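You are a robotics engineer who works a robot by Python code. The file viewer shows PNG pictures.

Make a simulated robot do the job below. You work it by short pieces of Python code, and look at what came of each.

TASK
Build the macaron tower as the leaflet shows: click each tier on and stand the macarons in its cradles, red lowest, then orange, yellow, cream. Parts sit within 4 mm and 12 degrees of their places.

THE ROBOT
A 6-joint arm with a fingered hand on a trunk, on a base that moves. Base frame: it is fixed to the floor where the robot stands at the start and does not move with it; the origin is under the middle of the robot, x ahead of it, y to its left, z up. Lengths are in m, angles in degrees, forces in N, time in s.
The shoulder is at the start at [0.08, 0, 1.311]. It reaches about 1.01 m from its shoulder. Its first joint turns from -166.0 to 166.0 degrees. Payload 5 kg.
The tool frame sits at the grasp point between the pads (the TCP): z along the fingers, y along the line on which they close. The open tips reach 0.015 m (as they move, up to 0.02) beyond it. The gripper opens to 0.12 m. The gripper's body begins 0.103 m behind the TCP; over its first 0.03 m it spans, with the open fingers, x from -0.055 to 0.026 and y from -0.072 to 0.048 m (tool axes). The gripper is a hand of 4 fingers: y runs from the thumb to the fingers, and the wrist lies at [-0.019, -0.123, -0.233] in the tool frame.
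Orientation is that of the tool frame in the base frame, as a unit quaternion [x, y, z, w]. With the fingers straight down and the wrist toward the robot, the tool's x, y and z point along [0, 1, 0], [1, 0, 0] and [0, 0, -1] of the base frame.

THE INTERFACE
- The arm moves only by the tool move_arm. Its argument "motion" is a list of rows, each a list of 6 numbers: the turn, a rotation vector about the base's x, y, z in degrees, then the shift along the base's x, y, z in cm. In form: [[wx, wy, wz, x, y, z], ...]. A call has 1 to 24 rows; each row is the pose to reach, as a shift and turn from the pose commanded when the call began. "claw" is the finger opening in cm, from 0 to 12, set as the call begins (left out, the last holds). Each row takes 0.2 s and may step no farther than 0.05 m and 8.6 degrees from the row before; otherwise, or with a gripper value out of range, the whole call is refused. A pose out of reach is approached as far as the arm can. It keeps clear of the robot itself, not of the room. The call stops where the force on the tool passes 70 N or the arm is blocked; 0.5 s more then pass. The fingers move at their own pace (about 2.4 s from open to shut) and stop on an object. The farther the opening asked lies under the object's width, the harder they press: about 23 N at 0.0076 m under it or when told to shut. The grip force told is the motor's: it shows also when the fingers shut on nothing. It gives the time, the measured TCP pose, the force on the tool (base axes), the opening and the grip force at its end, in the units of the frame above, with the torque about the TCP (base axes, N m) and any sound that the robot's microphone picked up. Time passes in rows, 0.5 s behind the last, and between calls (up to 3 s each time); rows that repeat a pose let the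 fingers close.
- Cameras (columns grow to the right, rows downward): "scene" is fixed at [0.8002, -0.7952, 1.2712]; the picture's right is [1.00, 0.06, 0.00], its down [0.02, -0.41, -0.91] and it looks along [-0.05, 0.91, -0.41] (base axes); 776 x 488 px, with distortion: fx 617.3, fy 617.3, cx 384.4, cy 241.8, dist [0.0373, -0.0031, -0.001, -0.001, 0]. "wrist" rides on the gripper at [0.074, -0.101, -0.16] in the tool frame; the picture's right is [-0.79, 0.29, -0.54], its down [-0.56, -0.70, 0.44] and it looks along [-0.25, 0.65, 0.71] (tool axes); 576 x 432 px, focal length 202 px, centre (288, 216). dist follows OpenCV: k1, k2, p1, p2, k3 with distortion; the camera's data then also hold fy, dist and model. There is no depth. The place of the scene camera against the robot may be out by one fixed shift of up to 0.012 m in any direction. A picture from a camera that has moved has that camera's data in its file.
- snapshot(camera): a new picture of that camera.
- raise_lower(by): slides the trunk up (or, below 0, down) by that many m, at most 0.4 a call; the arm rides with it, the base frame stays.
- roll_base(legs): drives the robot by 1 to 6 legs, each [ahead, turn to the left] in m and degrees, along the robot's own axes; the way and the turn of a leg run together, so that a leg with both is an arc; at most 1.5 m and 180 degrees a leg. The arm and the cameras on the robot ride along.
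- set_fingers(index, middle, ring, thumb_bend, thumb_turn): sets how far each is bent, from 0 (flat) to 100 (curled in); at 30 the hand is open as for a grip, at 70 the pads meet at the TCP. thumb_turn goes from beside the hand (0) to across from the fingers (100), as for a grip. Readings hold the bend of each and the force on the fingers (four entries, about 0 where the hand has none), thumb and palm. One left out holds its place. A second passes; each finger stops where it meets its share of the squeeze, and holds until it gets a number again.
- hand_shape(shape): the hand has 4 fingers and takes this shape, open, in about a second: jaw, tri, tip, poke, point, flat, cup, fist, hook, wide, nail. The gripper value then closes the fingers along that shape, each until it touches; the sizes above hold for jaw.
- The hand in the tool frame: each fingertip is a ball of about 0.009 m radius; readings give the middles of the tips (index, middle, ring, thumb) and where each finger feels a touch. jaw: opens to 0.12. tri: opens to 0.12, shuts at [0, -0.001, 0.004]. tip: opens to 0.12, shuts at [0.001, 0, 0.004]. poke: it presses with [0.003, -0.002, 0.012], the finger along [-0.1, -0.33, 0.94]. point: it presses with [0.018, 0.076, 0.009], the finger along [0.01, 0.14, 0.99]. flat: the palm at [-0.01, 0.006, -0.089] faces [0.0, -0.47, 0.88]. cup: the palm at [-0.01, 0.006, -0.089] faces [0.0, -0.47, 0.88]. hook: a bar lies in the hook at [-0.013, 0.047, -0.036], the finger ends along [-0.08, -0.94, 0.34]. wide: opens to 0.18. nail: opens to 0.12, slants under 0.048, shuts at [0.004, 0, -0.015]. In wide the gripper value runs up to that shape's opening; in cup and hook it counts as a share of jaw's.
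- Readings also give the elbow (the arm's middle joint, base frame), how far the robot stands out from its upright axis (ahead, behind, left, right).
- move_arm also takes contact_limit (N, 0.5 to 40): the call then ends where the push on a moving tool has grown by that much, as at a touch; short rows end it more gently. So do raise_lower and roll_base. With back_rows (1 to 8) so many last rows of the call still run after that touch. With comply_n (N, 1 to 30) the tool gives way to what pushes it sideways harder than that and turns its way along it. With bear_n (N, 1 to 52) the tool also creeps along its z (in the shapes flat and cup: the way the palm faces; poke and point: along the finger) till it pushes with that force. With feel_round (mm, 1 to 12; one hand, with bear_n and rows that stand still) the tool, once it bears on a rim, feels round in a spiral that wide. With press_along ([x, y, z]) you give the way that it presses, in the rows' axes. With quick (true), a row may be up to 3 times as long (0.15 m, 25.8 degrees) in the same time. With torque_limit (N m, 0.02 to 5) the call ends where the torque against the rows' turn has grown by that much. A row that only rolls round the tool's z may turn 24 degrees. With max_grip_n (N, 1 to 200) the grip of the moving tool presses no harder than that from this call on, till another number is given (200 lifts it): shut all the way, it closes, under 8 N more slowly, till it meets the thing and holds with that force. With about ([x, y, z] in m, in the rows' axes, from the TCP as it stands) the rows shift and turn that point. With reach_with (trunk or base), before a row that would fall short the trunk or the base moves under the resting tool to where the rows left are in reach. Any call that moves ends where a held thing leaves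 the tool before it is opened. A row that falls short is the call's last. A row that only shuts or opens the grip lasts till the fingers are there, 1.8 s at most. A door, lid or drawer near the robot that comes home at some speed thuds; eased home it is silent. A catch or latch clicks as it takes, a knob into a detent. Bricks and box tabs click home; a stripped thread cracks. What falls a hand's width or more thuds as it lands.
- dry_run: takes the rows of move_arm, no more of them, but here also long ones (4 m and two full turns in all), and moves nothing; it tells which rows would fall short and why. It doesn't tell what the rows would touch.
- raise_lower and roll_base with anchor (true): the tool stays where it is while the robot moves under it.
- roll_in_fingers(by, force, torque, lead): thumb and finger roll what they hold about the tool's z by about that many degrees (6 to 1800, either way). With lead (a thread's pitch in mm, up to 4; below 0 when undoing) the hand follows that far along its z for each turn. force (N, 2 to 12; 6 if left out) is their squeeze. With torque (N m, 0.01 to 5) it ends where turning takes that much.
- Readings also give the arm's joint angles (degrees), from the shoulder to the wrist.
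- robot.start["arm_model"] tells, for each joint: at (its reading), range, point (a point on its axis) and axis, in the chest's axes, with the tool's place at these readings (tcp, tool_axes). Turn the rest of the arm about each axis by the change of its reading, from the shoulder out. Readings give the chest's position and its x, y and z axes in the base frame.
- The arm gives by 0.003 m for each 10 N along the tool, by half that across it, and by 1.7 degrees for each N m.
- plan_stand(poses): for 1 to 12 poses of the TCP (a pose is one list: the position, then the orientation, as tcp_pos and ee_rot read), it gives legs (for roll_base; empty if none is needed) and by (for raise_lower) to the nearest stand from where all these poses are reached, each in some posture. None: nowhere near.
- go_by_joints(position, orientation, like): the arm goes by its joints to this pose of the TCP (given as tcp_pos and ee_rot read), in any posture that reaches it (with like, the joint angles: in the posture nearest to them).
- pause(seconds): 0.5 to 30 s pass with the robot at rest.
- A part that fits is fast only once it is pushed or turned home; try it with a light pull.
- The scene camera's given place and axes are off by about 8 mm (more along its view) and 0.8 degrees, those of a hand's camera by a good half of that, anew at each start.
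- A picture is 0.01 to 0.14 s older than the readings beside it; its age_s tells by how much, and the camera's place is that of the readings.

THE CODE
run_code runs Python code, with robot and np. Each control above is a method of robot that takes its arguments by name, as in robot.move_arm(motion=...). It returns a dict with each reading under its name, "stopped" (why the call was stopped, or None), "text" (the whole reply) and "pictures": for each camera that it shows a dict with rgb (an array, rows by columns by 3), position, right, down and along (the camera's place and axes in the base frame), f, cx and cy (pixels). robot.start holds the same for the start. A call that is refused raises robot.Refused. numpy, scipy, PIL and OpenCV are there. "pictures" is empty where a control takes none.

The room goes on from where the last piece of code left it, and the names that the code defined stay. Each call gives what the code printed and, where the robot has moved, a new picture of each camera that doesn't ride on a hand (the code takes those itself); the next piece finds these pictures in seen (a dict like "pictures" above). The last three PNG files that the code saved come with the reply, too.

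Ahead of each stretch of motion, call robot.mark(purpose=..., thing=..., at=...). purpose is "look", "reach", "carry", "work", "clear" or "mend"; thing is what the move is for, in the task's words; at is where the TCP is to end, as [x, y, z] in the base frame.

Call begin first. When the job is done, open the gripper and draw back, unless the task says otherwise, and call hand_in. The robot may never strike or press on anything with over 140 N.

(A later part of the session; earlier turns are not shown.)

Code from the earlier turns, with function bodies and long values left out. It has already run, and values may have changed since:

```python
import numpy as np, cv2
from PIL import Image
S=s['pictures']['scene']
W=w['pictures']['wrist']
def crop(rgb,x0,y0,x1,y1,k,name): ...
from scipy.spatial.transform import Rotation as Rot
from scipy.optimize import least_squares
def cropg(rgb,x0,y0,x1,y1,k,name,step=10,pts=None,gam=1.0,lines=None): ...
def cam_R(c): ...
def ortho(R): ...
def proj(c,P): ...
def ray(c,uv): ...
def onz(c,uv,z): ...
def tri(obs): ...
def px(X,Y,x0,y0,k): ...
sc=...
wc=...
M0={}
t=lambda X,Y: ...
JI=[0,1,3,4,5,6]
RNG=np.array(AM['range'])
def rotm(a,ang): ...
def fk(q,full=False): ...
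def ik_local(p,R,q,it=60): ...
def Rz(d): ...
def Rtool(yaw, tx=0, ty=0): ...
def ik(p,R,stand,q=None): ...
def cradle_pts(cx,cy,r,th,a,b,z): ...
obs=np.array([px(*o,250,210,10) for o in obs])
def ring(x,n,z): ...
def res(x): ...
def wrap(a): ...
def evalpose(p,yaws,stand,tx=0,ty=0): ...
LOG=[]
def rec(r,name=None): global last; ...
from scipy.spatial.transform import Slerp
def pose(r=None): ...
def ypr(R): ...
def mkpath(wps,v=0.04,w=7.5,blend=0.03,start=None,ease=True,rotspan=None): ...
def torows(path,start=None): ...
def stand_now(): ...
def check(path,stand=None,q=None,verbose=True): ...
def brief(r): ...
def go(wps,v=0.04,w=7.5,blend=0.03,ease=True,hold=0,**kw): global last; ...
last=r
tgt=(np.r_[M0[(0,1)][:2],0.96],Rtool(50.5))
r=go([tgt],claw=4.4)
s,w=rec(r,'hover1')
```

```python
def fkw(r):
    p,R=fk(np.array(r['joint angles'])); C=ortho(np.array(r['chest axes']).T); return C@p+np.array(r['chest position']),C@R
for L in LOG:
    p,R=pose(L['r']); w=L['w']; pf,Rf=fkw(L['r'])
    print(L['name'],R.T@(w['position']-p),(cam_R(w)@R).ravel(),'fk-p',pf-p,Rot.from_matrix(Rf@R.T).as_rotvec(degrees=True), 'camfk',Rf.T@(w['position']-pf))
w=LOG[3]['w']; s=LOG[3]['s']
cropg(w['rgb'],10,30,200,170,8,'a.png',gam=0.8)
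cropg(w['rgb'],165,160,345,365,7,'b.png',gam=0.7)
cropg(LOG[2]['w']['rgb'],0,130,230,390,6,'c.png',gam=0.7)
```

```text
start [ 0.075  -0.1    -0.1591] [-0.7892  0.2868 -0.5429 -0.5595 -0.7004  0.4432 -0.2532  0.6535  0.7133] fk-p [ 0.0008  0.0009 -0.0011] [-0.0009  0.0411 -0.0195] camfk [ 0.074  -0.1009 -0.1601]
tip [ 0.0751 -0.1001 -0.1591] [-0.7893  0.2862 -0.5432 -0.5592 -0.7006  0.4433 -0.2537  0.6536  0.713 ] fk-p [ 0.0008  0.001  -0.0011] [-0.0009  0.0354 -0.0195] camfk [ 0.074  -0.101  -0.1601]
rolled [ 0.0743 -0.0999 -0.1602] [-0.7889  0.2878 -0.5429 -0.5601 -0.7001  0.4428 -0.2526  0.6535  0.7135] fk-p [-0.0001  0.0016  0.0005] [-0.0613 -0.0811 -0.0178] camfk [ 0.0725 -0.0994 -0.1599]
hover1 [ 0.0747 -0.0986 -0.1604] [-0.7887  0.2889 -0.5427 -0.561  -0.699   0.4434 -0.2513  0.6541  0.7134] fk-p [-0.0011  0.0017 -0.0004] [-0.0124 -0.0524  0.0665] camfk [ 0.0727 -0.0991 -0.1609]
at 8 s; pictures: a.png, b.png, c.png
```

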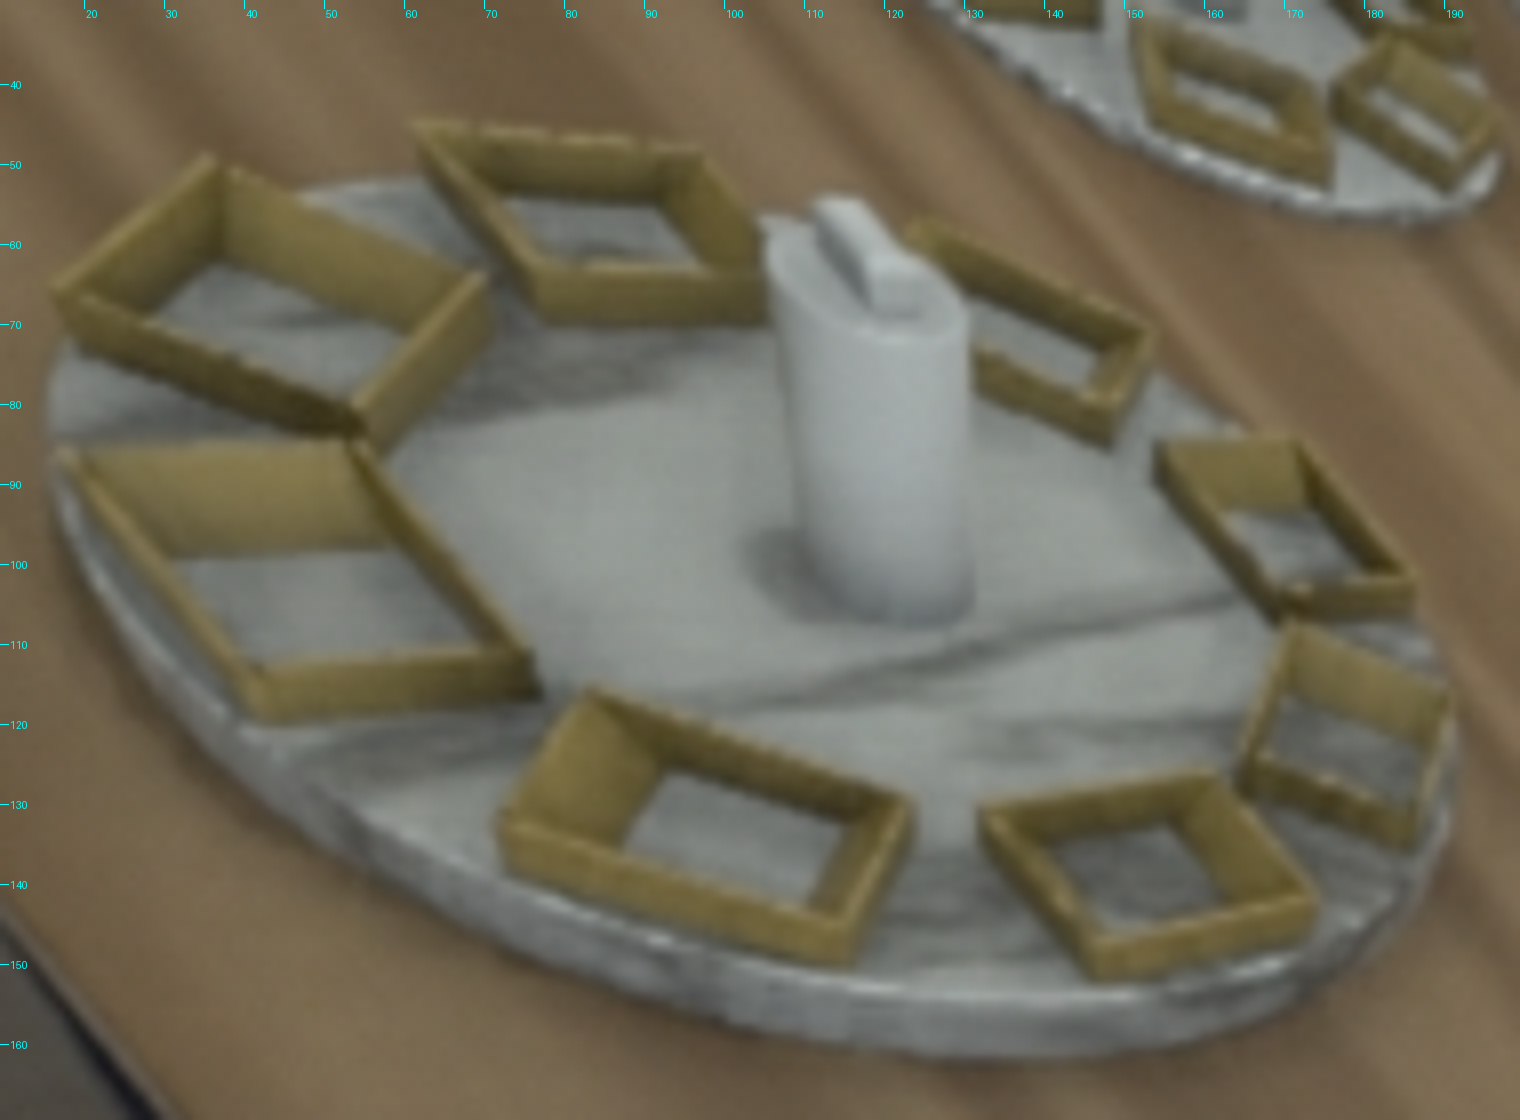

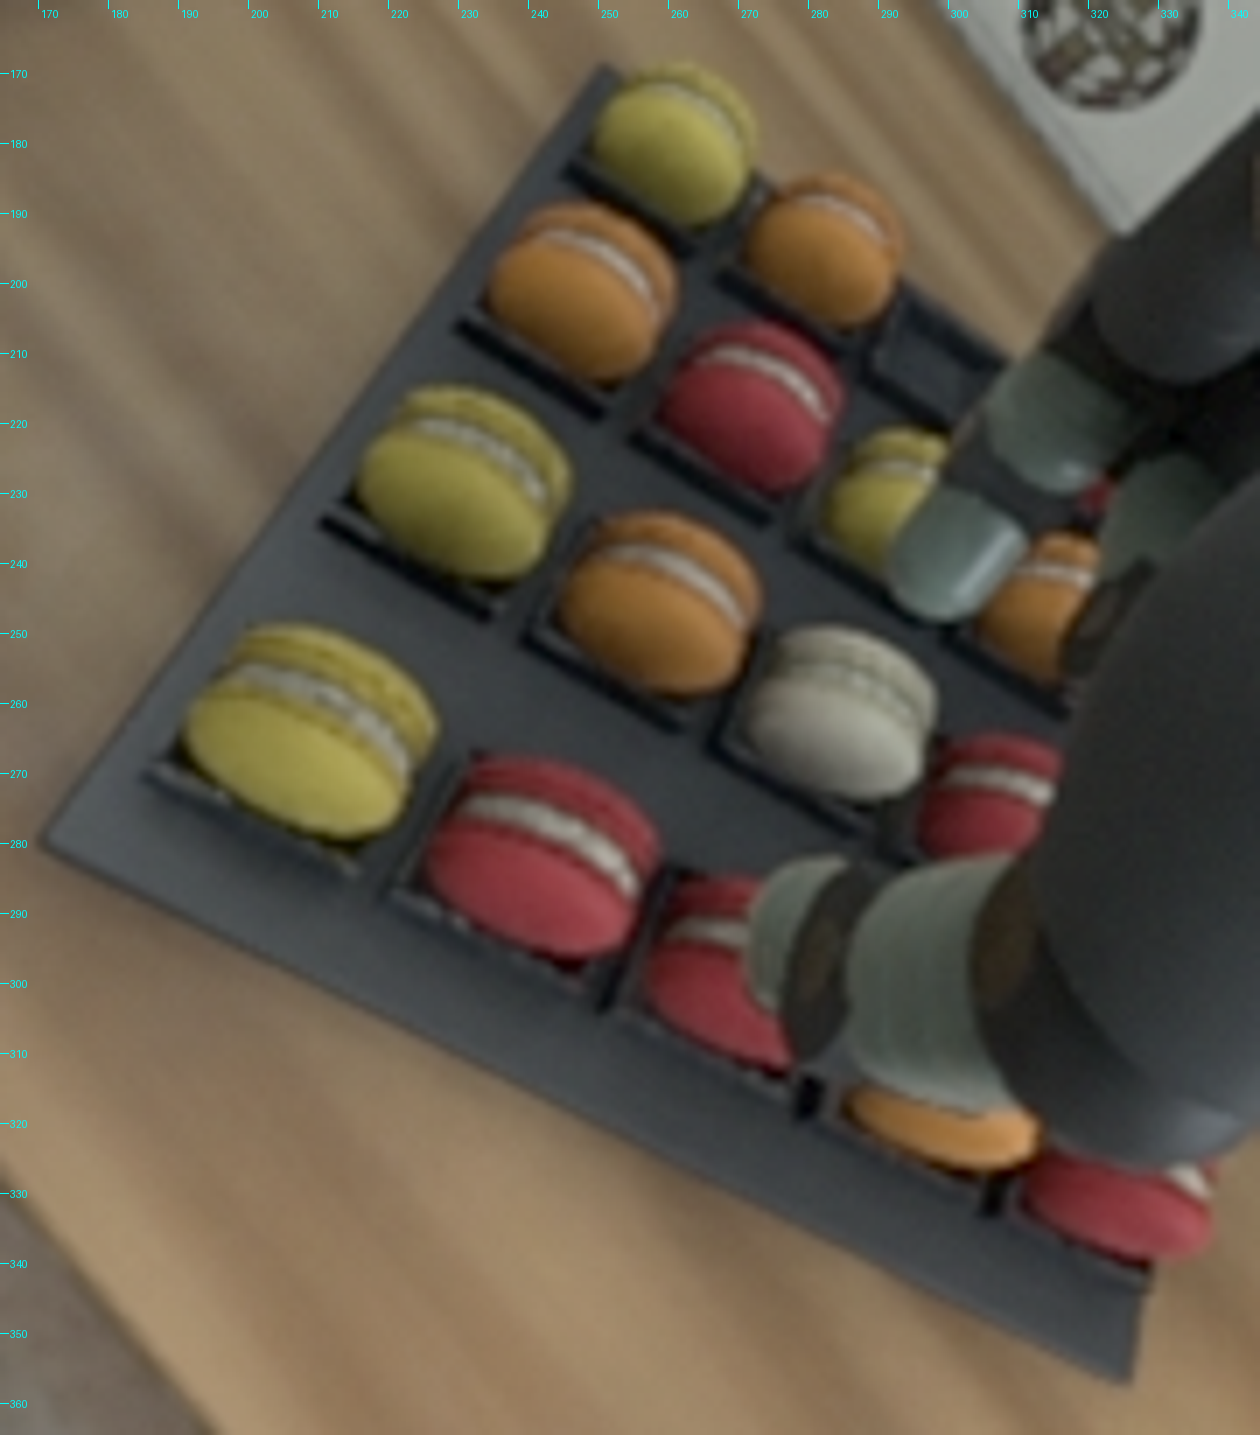

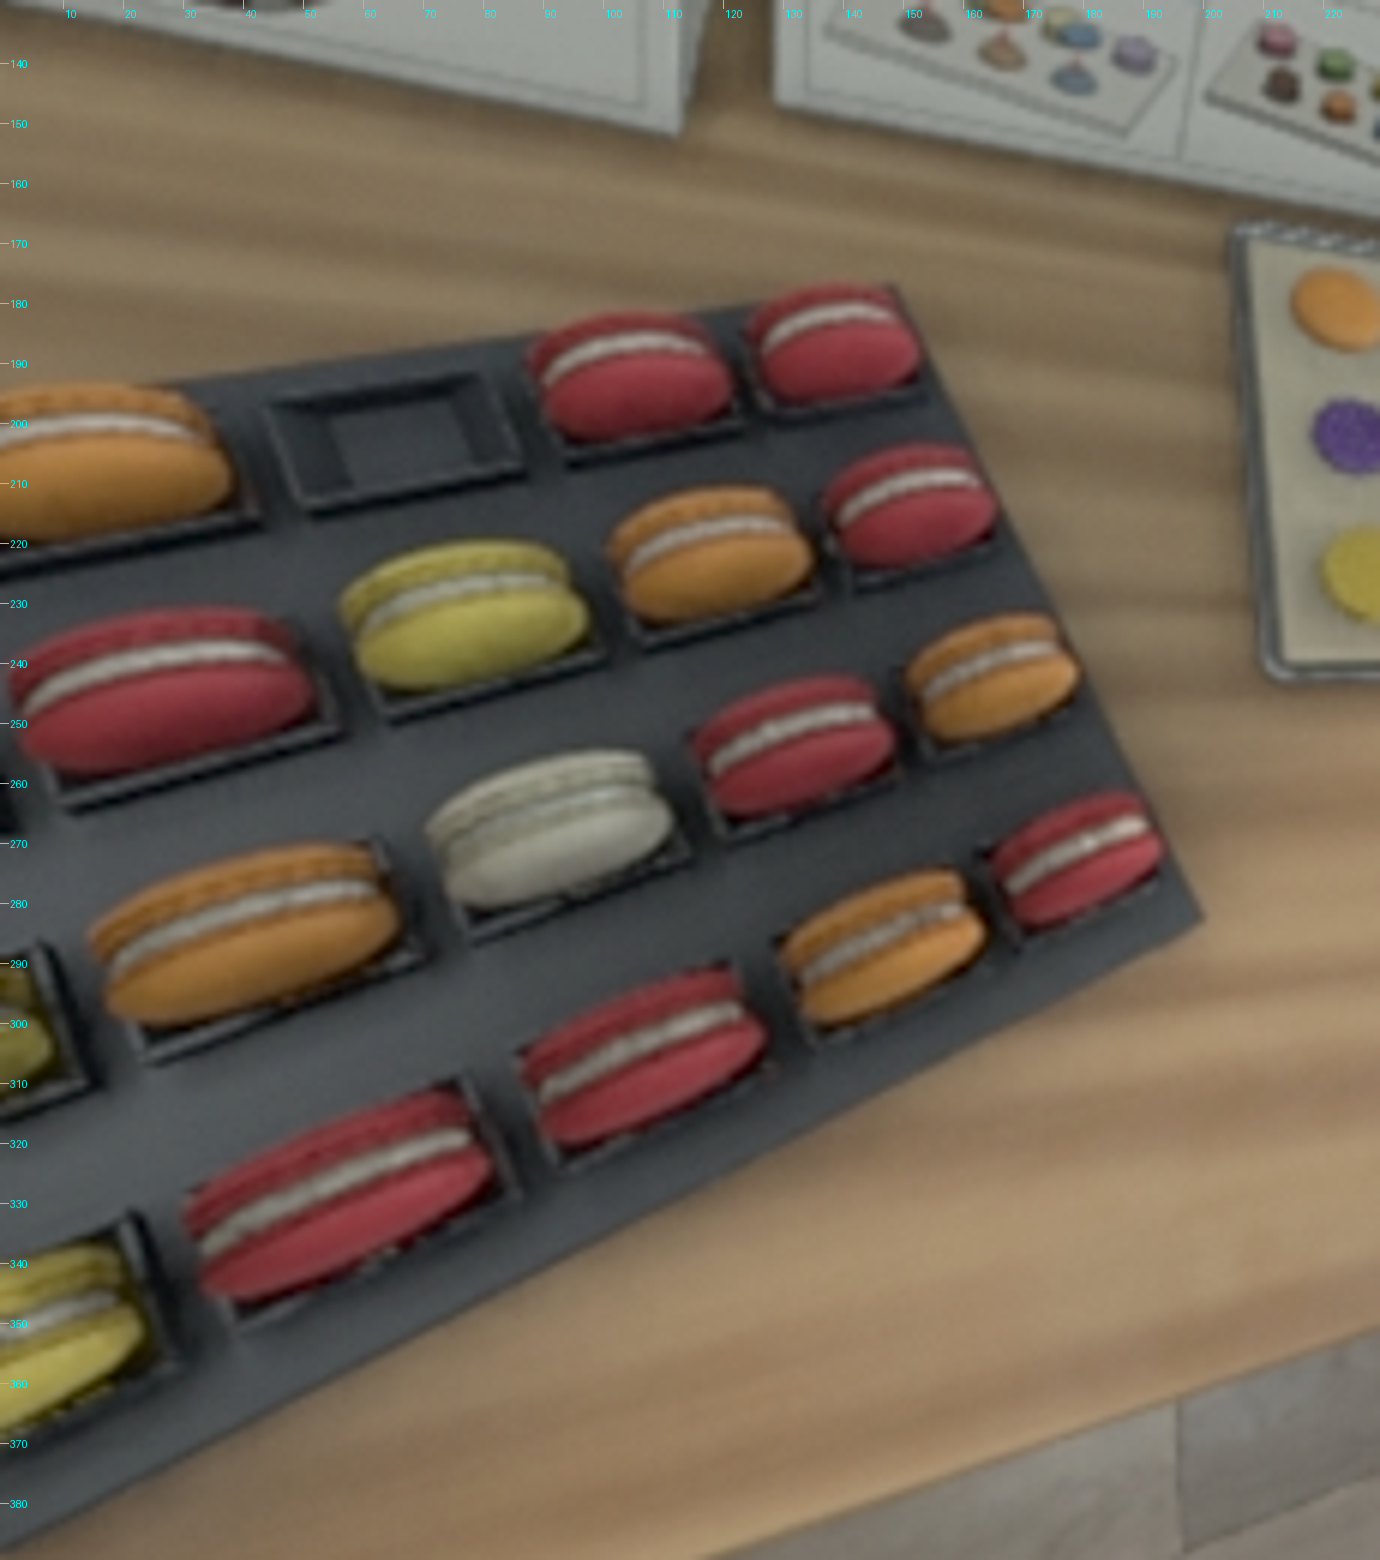

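```python
def tips_world(r):
    p,R=pose(r); return p+np.array(r['fingertips'])@R.T
def mosaic(items,k,half,name,gam=0.7,cols=4):
    tiles=[]
    for rgb,uv in items:
        x0=int(round(uv[0]))-half;y0=int(round(uv[1]))-half
        cropg(rgb,x0,y0,x0+2*half,y0+2*half,k,'/tmp/t.png',gam=gam,pts=[uv]); tiles.append(np.array(Image.open('/tmp/t.png'))); print('tile',x0,y0,np.round(uv,1))
    while len(tiles)%cols: tiles.append(np.zeros_like(tiles[0]))
    Image.fromarray(np.vstack([np.hstack(tiles[i:i+cols]) for i in range(0,len(tiles),cols)])).save(name)
it=[]
for i in (1,2,3):
    T=tips_world(LOG[i]['r']); uv=proj(LOG[i]['s'],T)
    it+=[(LOG[i]['s']['rgb'],uv[j]) for j in (0,3)]
for i in (1,3):
    T=tips_world(LOG[i]['r']); uv=proj(LOG[i]['w'],T)
    it+=[(LOG[i]['w']['rgb'],uv[j]) for j in (0,3)]
T=tips_world(LOG[2]['r']); it+=[(LOG[2]['s']['rgb'],proj(S,T)[2])]
T=tips_world(LOG[1]['r']); it+=[(LOG[1]['s']['rgb'],proj(S,T)[2])]
mosaic(it,8,25,'a.png')
```

```text
tile 296 153 [321.1 178.4]
tile 142 146 [167.4 171.3]
tile 593 198 [618.4 222.7]
tile 408 182 [433.  207.2]
tile 391 242 [415.9 266.7]
tile 353 260 [378.4 285.5]
tile 277 190 [301.9 215.4]
tile 236 312 [261.  336.8]
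tile 270 213 [294.6 237.7]
tile 250 267 [275.4 291.6]
tile 504 107 [528.6 131.9]
tile 193 80 [218.3 104.8]
at 8 s; pictures: t.png, a.png
```

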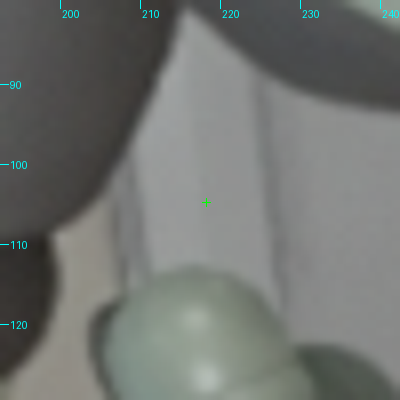

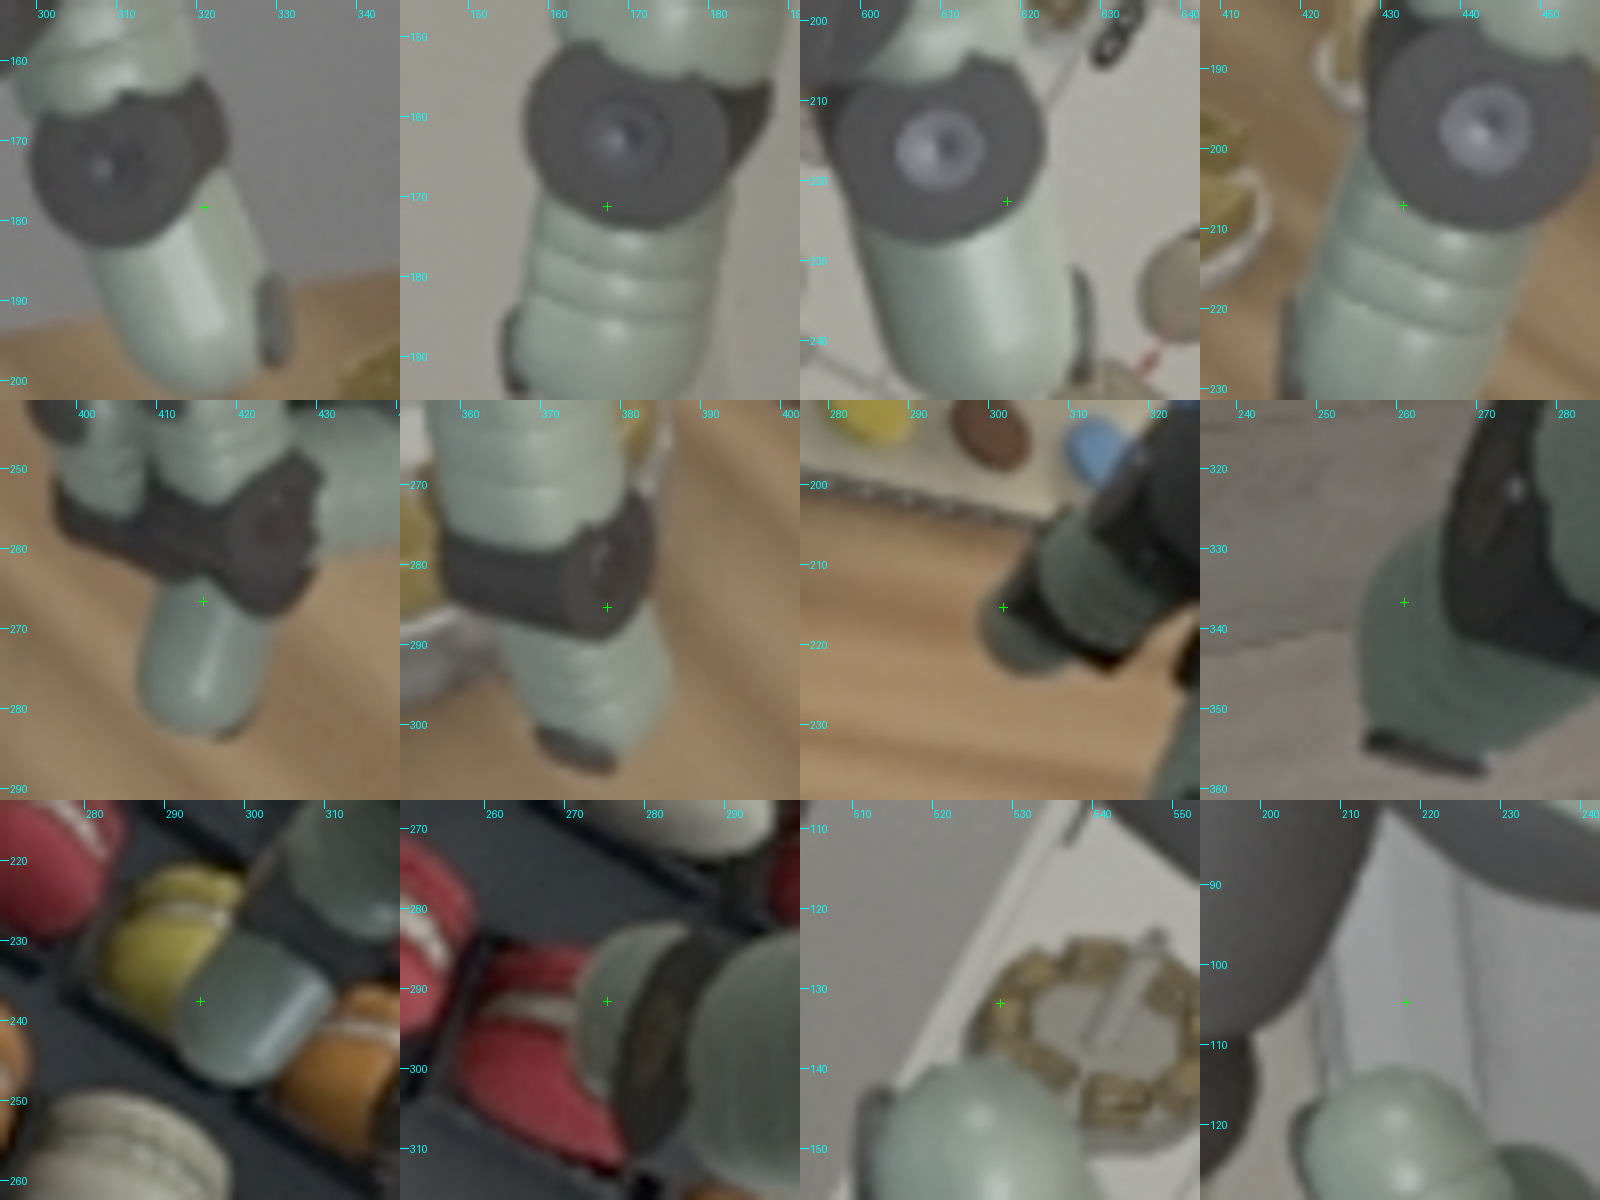

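```python
# nominal wrist cam in tool frame
CN=np.array([0.074,-0.101,-0.160]); RN=ortho(np.array([[-0.7892,0.2868,-0.5429],[-0.5595,-0.7004,0.4432],[-0.2532,0.6535,0.7133]]))
def toolpose(L):
    p,R=pose(L['r']); w=L['w']; Rc=ortho(cam_R(w)).T@RN
    Rm=Rot.from_matrix([R,Rc]).mean().as_matrix(); pc=np.array(w['position'])-Rm@CN
    return (p+pc)/2,Rm
CAL=dict(s=np.zeros(6),w=np.zeros(6))
def scam(x=None):
    x=CAL['s'] if x is None else x; c=dict(S); R=ortho(cam_R(S))@Rot.from_rotvec(x[3:]).as_matrix().T
    c['position']=S['position']+x[:3]; c['right'],c['down'],c['along']=R; return c
def wcam_at(p,R,x=None):
    x=CAL['w'] if x is None else x; Rc=RN@Rot.from_rotvec(x[3:]).as_matrix().T@R.T
    return dict(position=p+R@(CN+x[:3]),right=Rc[0],down=Rc[1],along=Rc[2],f=202.5,cx=288.,cy=216.)
def wcam(i,x=None,d=None):
    p,R=toolpose(LOG[i])
    if d is not None: p=p+d[:3]; R=Rot.from_rotvec(d[3:]).as_matrix()@R
    c=wcam_at(p,R,x); c['rgb']=LOG[i]['w']['rgb']; return c
OBS=[] # (view, key, uv, sigma); view 's' or LOG index
for k in sc: OBS.append(('s',('m',)+k,px(*sc[k],320,275,5),0.6)); OBS.append((0,('m',)+k,px(*wc[k],115,135,9),0.6))
for k,v in {(0,0):(310,731),(0,1):(541,858),(1,0):(464,483),(1,1):(661,602),(1,2):(843,713),(2,0):(583,291),(2,1):(751,407),(3,0):(675,144),(3,1):(826,250)}.items(): OBS.append((3,('m',)+k,px(*v,165,160,7),0.6))
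for k,v in {(0,1):(340,1195),(0,2):(643,1056),(0,3):(884,947),(0,4):(1077,860),(1,1):(245,936),(1,2):(551,830),(1,3):(794,746),(1,4):(993,678),(2,1):(162,690),(2,2):(464,615),(2,3):(712,556),(2,4):(910,506),(3,3):(632,377),(3,4):(833,344)}.items(): OBS.append((2,('m',)+k,px(*v,0,130,6),0.6))
OBS+=[('s',('p','tFL'),px(48,515,320,275,5),0.6),(0,('p','tFL'),px(418,1075,115,135,9),0.6),(3,('p','tFL'),px(40,843,165,160,7),0.6),
 ('s',('p','tBR'),px(1555,485,320,275,5),0.6),(2,('p','tBR'),px(895,283,0,130,6),0.6),
 (0,('p','tFR'),px(1390,795,115,135,9),0.6),(2,('p','tFR'),px(1206,917,0,130,6),0.6),(3,('p','tFR'),px(1130,1386,165,160,7),0.6),
 (0,('p','tBL'),px(102,115,115,135,9),0.6),(3,('p','tBL'),px(603,63,165,160,7),0.6),
 ('s',('p','lBR'),px(820,1278,460,80,5),0.8),(0,('p','lBR'),px(1072,652,0,0,5),0.8),(2,('p','lBR'),px(680,137,0,130,6),0.8),(3,('p','lBR'),px(1125,237,165,160,7),1.),
 ('s',('p','lBL'),px(48,745,460,80,5),0.8),(0,('p','lBL'),px(30,255,0,0,5),0.8),(3,('p','lBL'),px(486,176,0,0,2),1),
 ('s',('p','lTR'),px(1418,312,460,80,5),0.8),(0,('p','lTR'),px(1222,72,0,0,5),0.8),(3,('p','lTR'),px(882,251,0,0,2),1)]
# base cradle corners, auto-associated
for o in obs: OBS.append(('s',('ring',0),tuple(o),0.6))
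for v in [(50,290),(210,155),(485,275),(355,412),(410,120),(702,148),(535,270),(912,218),(1155,328),(1112,405),(1155,440),(1298,432),(1415,578),(1282,588),(1292,622),(1453,695),(1415,820),(1245,752),(1215,768),(1317,892),(1095,942),(978,808),(915,800),(850,930),(497,818),(590,687),(532,652),(250,672),(58,452),(360,440)]: OBS.append((3,('ring',0),px(*v,10,30,8),0.7))
for v in [(15,962),(85,843),(243,875),(193,985),(115,688),(220,790),(78,825),(80,1078)]: OBS.append((0,('ring',0),px(*v,0,0,5),1.0))
# fingertips: (view, log, finger)
TIPOBS=[('s',1,0,(320.5,191.5),1),('s',1,3,(167.5,187.3),1),('s',1,2,(216.5,123.8),1.5),('s',2,2,(525.8,151),1.5),('s',3,0,(415.3,276),1),('s',3,3,(378,297.5),1),('w',1,0,(305,217.3),1),('w',1,3,(267,344.5),1.5),('w',3,0,(298.5,240.7),1),('w',3,3,(281,294.5),1.5)]
def trayP(g,r,c): 
    a=g[3]; return np.array([g[0]+r*g[4]*np.cos(a)+c*g[5]*np.sin(a),g[1]+r*g[4]*np.sin(a)-c*g[5]*np.cos(a),g[2]])
PAR=dict(s=np.zeros(6),w=np.zeros(6),tray=np.array([0.742,-0.150,0.83,np.radians(50.5),0.066,0.054]),ring0=np.array([0.6452,0.1376,0.0838,0.5219,0.0225,0.0172,0.83]))
RINGN={0:8,1:6,2:4,3:1}
def BA(verbose=True):
    views=sorted({o[0] for o in OBS if o[0]!='s'}|{o[1] for o in TIPOBS})
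    for v in views: PAR.setdefault(('d',v),np.zeros(6))
    for o in OBS:
        if o[1][0]=='p' and o[1] not in PAR: PAR[o[1]]=tri([(scam() if q[0]=='s' else wcam(q[0]),q[2]) for q in OBS if q[1]==o[1]])[0]
    keys=list(PAR); sz=np.cumsum([0]+[len(PAR[k]) for k in keys]); TP={v:toolpose(LOG[v]) for v in views}
    def un(x): return {k:x[sz[i]:sz[i+1]] for i,k in enumerate(keys)}
    def f(x,det=False):
        P=un(x); C={'s':scam(P['s'])}; T={}
        for v in views:
            d=P[('d',v)]; T[v]=(TP[v][0]+d[:3],Rot.from_rotvec(d[3:]).as_matrix()@TP[v][1]); C[v]=wcam_at(*T[v],P['w'])
        out=[];cache={}
        for v,key,uv,sg in OBS:
            if key[0]=='m': e=proj(C[v],trayP(P['tray'],*key[1:]))[0]-uv
            elif key[0]=='p': e=proj(C[v],P[key])[0]-uv
            else:
                if (v,key) not in cache: g=P['ring%s'%key[1]]; cache[v,key]=proj(C[v],ring(g,RINGN[key[1]],g[6]))
                d=cache[v,key]-uv; e=d[np.linalg.norm(d,axis=1).argmin()]
            out.append(e/sg)
        for c,i,j,uv,sg in TIPOBS:
            X=T[i][0]+T[i][1]@np.array(LOG[i]['r']['fingertips'][j]); out.append((proj(C['s'] if c=='s' else C[i],X)[0]-uv)/sg)
        if det: return out
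        out+=[P['s'][:3]/0.008,P['s'][3:]/0.012,P['w'][:3]/0.004,P['w'][3:]/0.007]
        for v in views: out+=[P[('d',v)][:3]/0.0007,P[('d',v)][3:]/0.0015]
        return np.concatenate(out)
    r=least_squares(f,np.concatenate([PAR[k] for k in keys]),loss='soft_l1',f_scale=2,x_scale=0.001)
    PAR.update(un(r.x)); CAL['s']=PAR['s']; CAL['w']=PAR['w']
    sd=un(np.sqrt(np.diag(np.linalg.inv(r.jac.T@r.jac))))
    if verbose:
        for k in keys: print(k,PAR[k],'+-',sd[k])
        o=f(r.x,True); print('rms',np.sqrt(np.mean(np.square(o))))
        for a,e in zip(OBS+TIPOBS,o):
            if np.linalg.norm(e)>2.2 or len(a)==5: print(a[:3],e)
BA()
```

```text
s [ 0.002   0.0036  0.0143 -0.0037  0.0028  0.    ] +- [0.0019 0.0019 0.0013 0.0019 0.0017 0.0034]
w [0.0049 0.0036 0.0004 0.0029 0.0115 0.0029] +- [0.0009 0.0008 0.001  0.0022 0.0024 0.0034]
tray [ 0.7409 -0.1418  0.8285  0.8885  0.0661  0.0541] +- [0.0008 0.001  0.0013 0.0036 0.0003 0.0002]
ring0 [0.6445 0.1483 0.0844 0.5194 0.0228 0.0174 0.8319] +- [0.0015 0.0021 0.0004 0.0038 0.0002 0.0002 0.0016]
('d', 0) [-0.0001  0.0004 -0.0005  0.0004  0.0008 -0.0004] +- [0.0006 0.0006 0.0007 0.0013 0.0014 0.0013]
('d', 1) [-0.      0.      0.0002  0.0001 -0.0004  0.0001] +- [0.0006 0.0007 0.0006 0.0015 0.0015 0.0015]
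('d', 2) [ 0.0001  0.0001  0.0002 -0.     -0.0002  0.    ] +- [0.0006 0.0006 0.0006 0.0014 0.0014 0.0013]
('d', 3) [-0.     -0.0007  0.0001  0.0003 -0.0004  0.0004] +- [0.0006 0.0007 0.0006 0.0013 0.0014 0.0013]
('p', 'tFL') [ 0.6949 -0.1497  0.8047] +- [0.0009 0.0012 0.0017]
('p', 'tBR') [ 1.0798 -0.1168  0.8058] +- [0.002  0.0023 0.0022]
('p', 'tFR') [ 0.9135 -0.3255  0.8013] +- [0.002  0.0013 0.0033]
('p', 'tBL') [0.8656 0.0604 0.8019] +- [0.0051 0.0054 0.0075]
('p', 'lBR') [ 1.0959 -0.0301  0.8042] +- [0.0024 0.0027 0.0027]
('p', 'lBL') [0.9061 0.3457 0.8046] +- [0.003  0.0044 0.0032]
('p', 'lTR') [1.2292 0.0385 1.0655] +- [0.0028 0.0028 0.0016]
rms 1.0012789815080612
(3, ('p', 'lBR'), (325.2142857142857, 193.35714285714286)) [ 9.5511 11.7157]
('s', 1, 0) [-0.391   1.9198]
('s', 1, 3) [-0.0556 -0.5534]
('s', 1, 2) [ 0.7309 -0.8407]
('s', 2, 2) [0.0688 0.5549]
('s', 3, 0) [-0.2408  0.4861]
('s', 3, 3) [-0.2449 -1.4465]
('w', 1, 0) [0.3807 1.4258]
('w', 1, 3) [-0.3911 -1.2361]
('w', 3, 0) [ 0.8663 -0.8589]
('w', 3, 3) [0.3073 0.0623]
at 8 s; pictures: none, as the robot has not moved
```

```python
OBS=[o for o in OBS if not(o[0]==3 and o[1]==('p','lBR'))]
BA(False); print(CAL,PAR['tray'],PAR['ring0'])
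def wc_(i): return wcam(i,d=PAR.get(('d',i)))
def macpts(c,axis,Rm=0.0225,T=0.0125,t0=0.0065,e=0.6):
    a=np.array(axis,float);a/=np.linalg.norm(a); u=np.cross(a,[0,0,1.]);u/=np.linalg.norm(u);v=np.cross(a,u)
    ph=np.linspace(0,np.pi/2,10); th=np.linspace(0,2*np.pi,48,endpoint=False)
    P=[]
    for sg in(-1,1):
        for f_ in ph:
            rr=Rm*np.cos(f_)**e if f_<np.pi/2-1e-6 else 0; h=t0+(T-t0)*np.sin(f_)
            P.append(c+sg*h*a+rr*(np.outer(np.cos(th),u)+np.outer(np.sin(th),v)))
    return np.vstack(P)
def hull(uv):
    h=cv2.convexHull(uv.astype(np.float32))[:,0]; return np.vstack([h,h[:1]])
def dirv(a): return np.array([np.cos(np.radians(a)),np.sin(np.radians(a)),0])
ta=np.degrees(PAR['tray'][3])
def tray_lines(c,keys,**kw): return [hull(proj(c,macpts(trayP(PAR['tray'],*k),dirv(ta),**kw))) for k in keys]
cropg(S['rgb'],320,275,640,488,5,'a.png',step=20,gam=0.7,lines=tray_lines(scam(),sc))
cropg(LOG[2]['w']['rgb'],0,170,210,360,7,'b.png',gam=0.7,lines=tray_lines(wc_(2),sc))
def ring_lines(c,g,n,z=None,a=None,b=None):
    g=np.array(g); 
    if a: g[4]=a;g[5]=b
    P=ring(g,n,g[6] if z is None else z); return [proj(c,P[[4*k,4*k+1,4*k+2,4*k+3,4*k]]) for k in range(n)]
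def circ(c,cx,cy,r,z):
    th=np.linspace(0,2*np.pi,73); return proj(c,np.c_[cx+r*np.cos(th),cy+r*np.sin(th),0*th+z])
g=PAR['ring0'];c=wc_(3)
cropg(LOG[3]['w']['rgb'],10,30,200,170,8,'c.png',gam=0.8,lines=ring_lines(c,g,8)+ring_lines(c,g,8,g[6]-0.012,0.014,0.014)+[circ(c,g[0],g[1],0.108,g[6]-0.012),circ(c,g[0],g[1],0.108,0.802),circ(c,g[0],g[1],0.014,g[6]-0.012),circ(c,g[0],g[1],0.014,g[6]+0.048)])
```

```text
{'s': array([ 0.0021,  0.0036,  0.0142, -0.0037,  0.0027,  0.0003]), 'w': array([0.0048, 0.0036, 0.0004, 0.0029, 0.0115, 0.0029])} [ 0.7409 -0.1419  0.8287  0.8885  0.0661  0.0541] [0.6445 0.148  0.0844 0.5197 0.0228 0.0174 0.8321]
at 8 s; pictures: a.png, b.png, c.png
```

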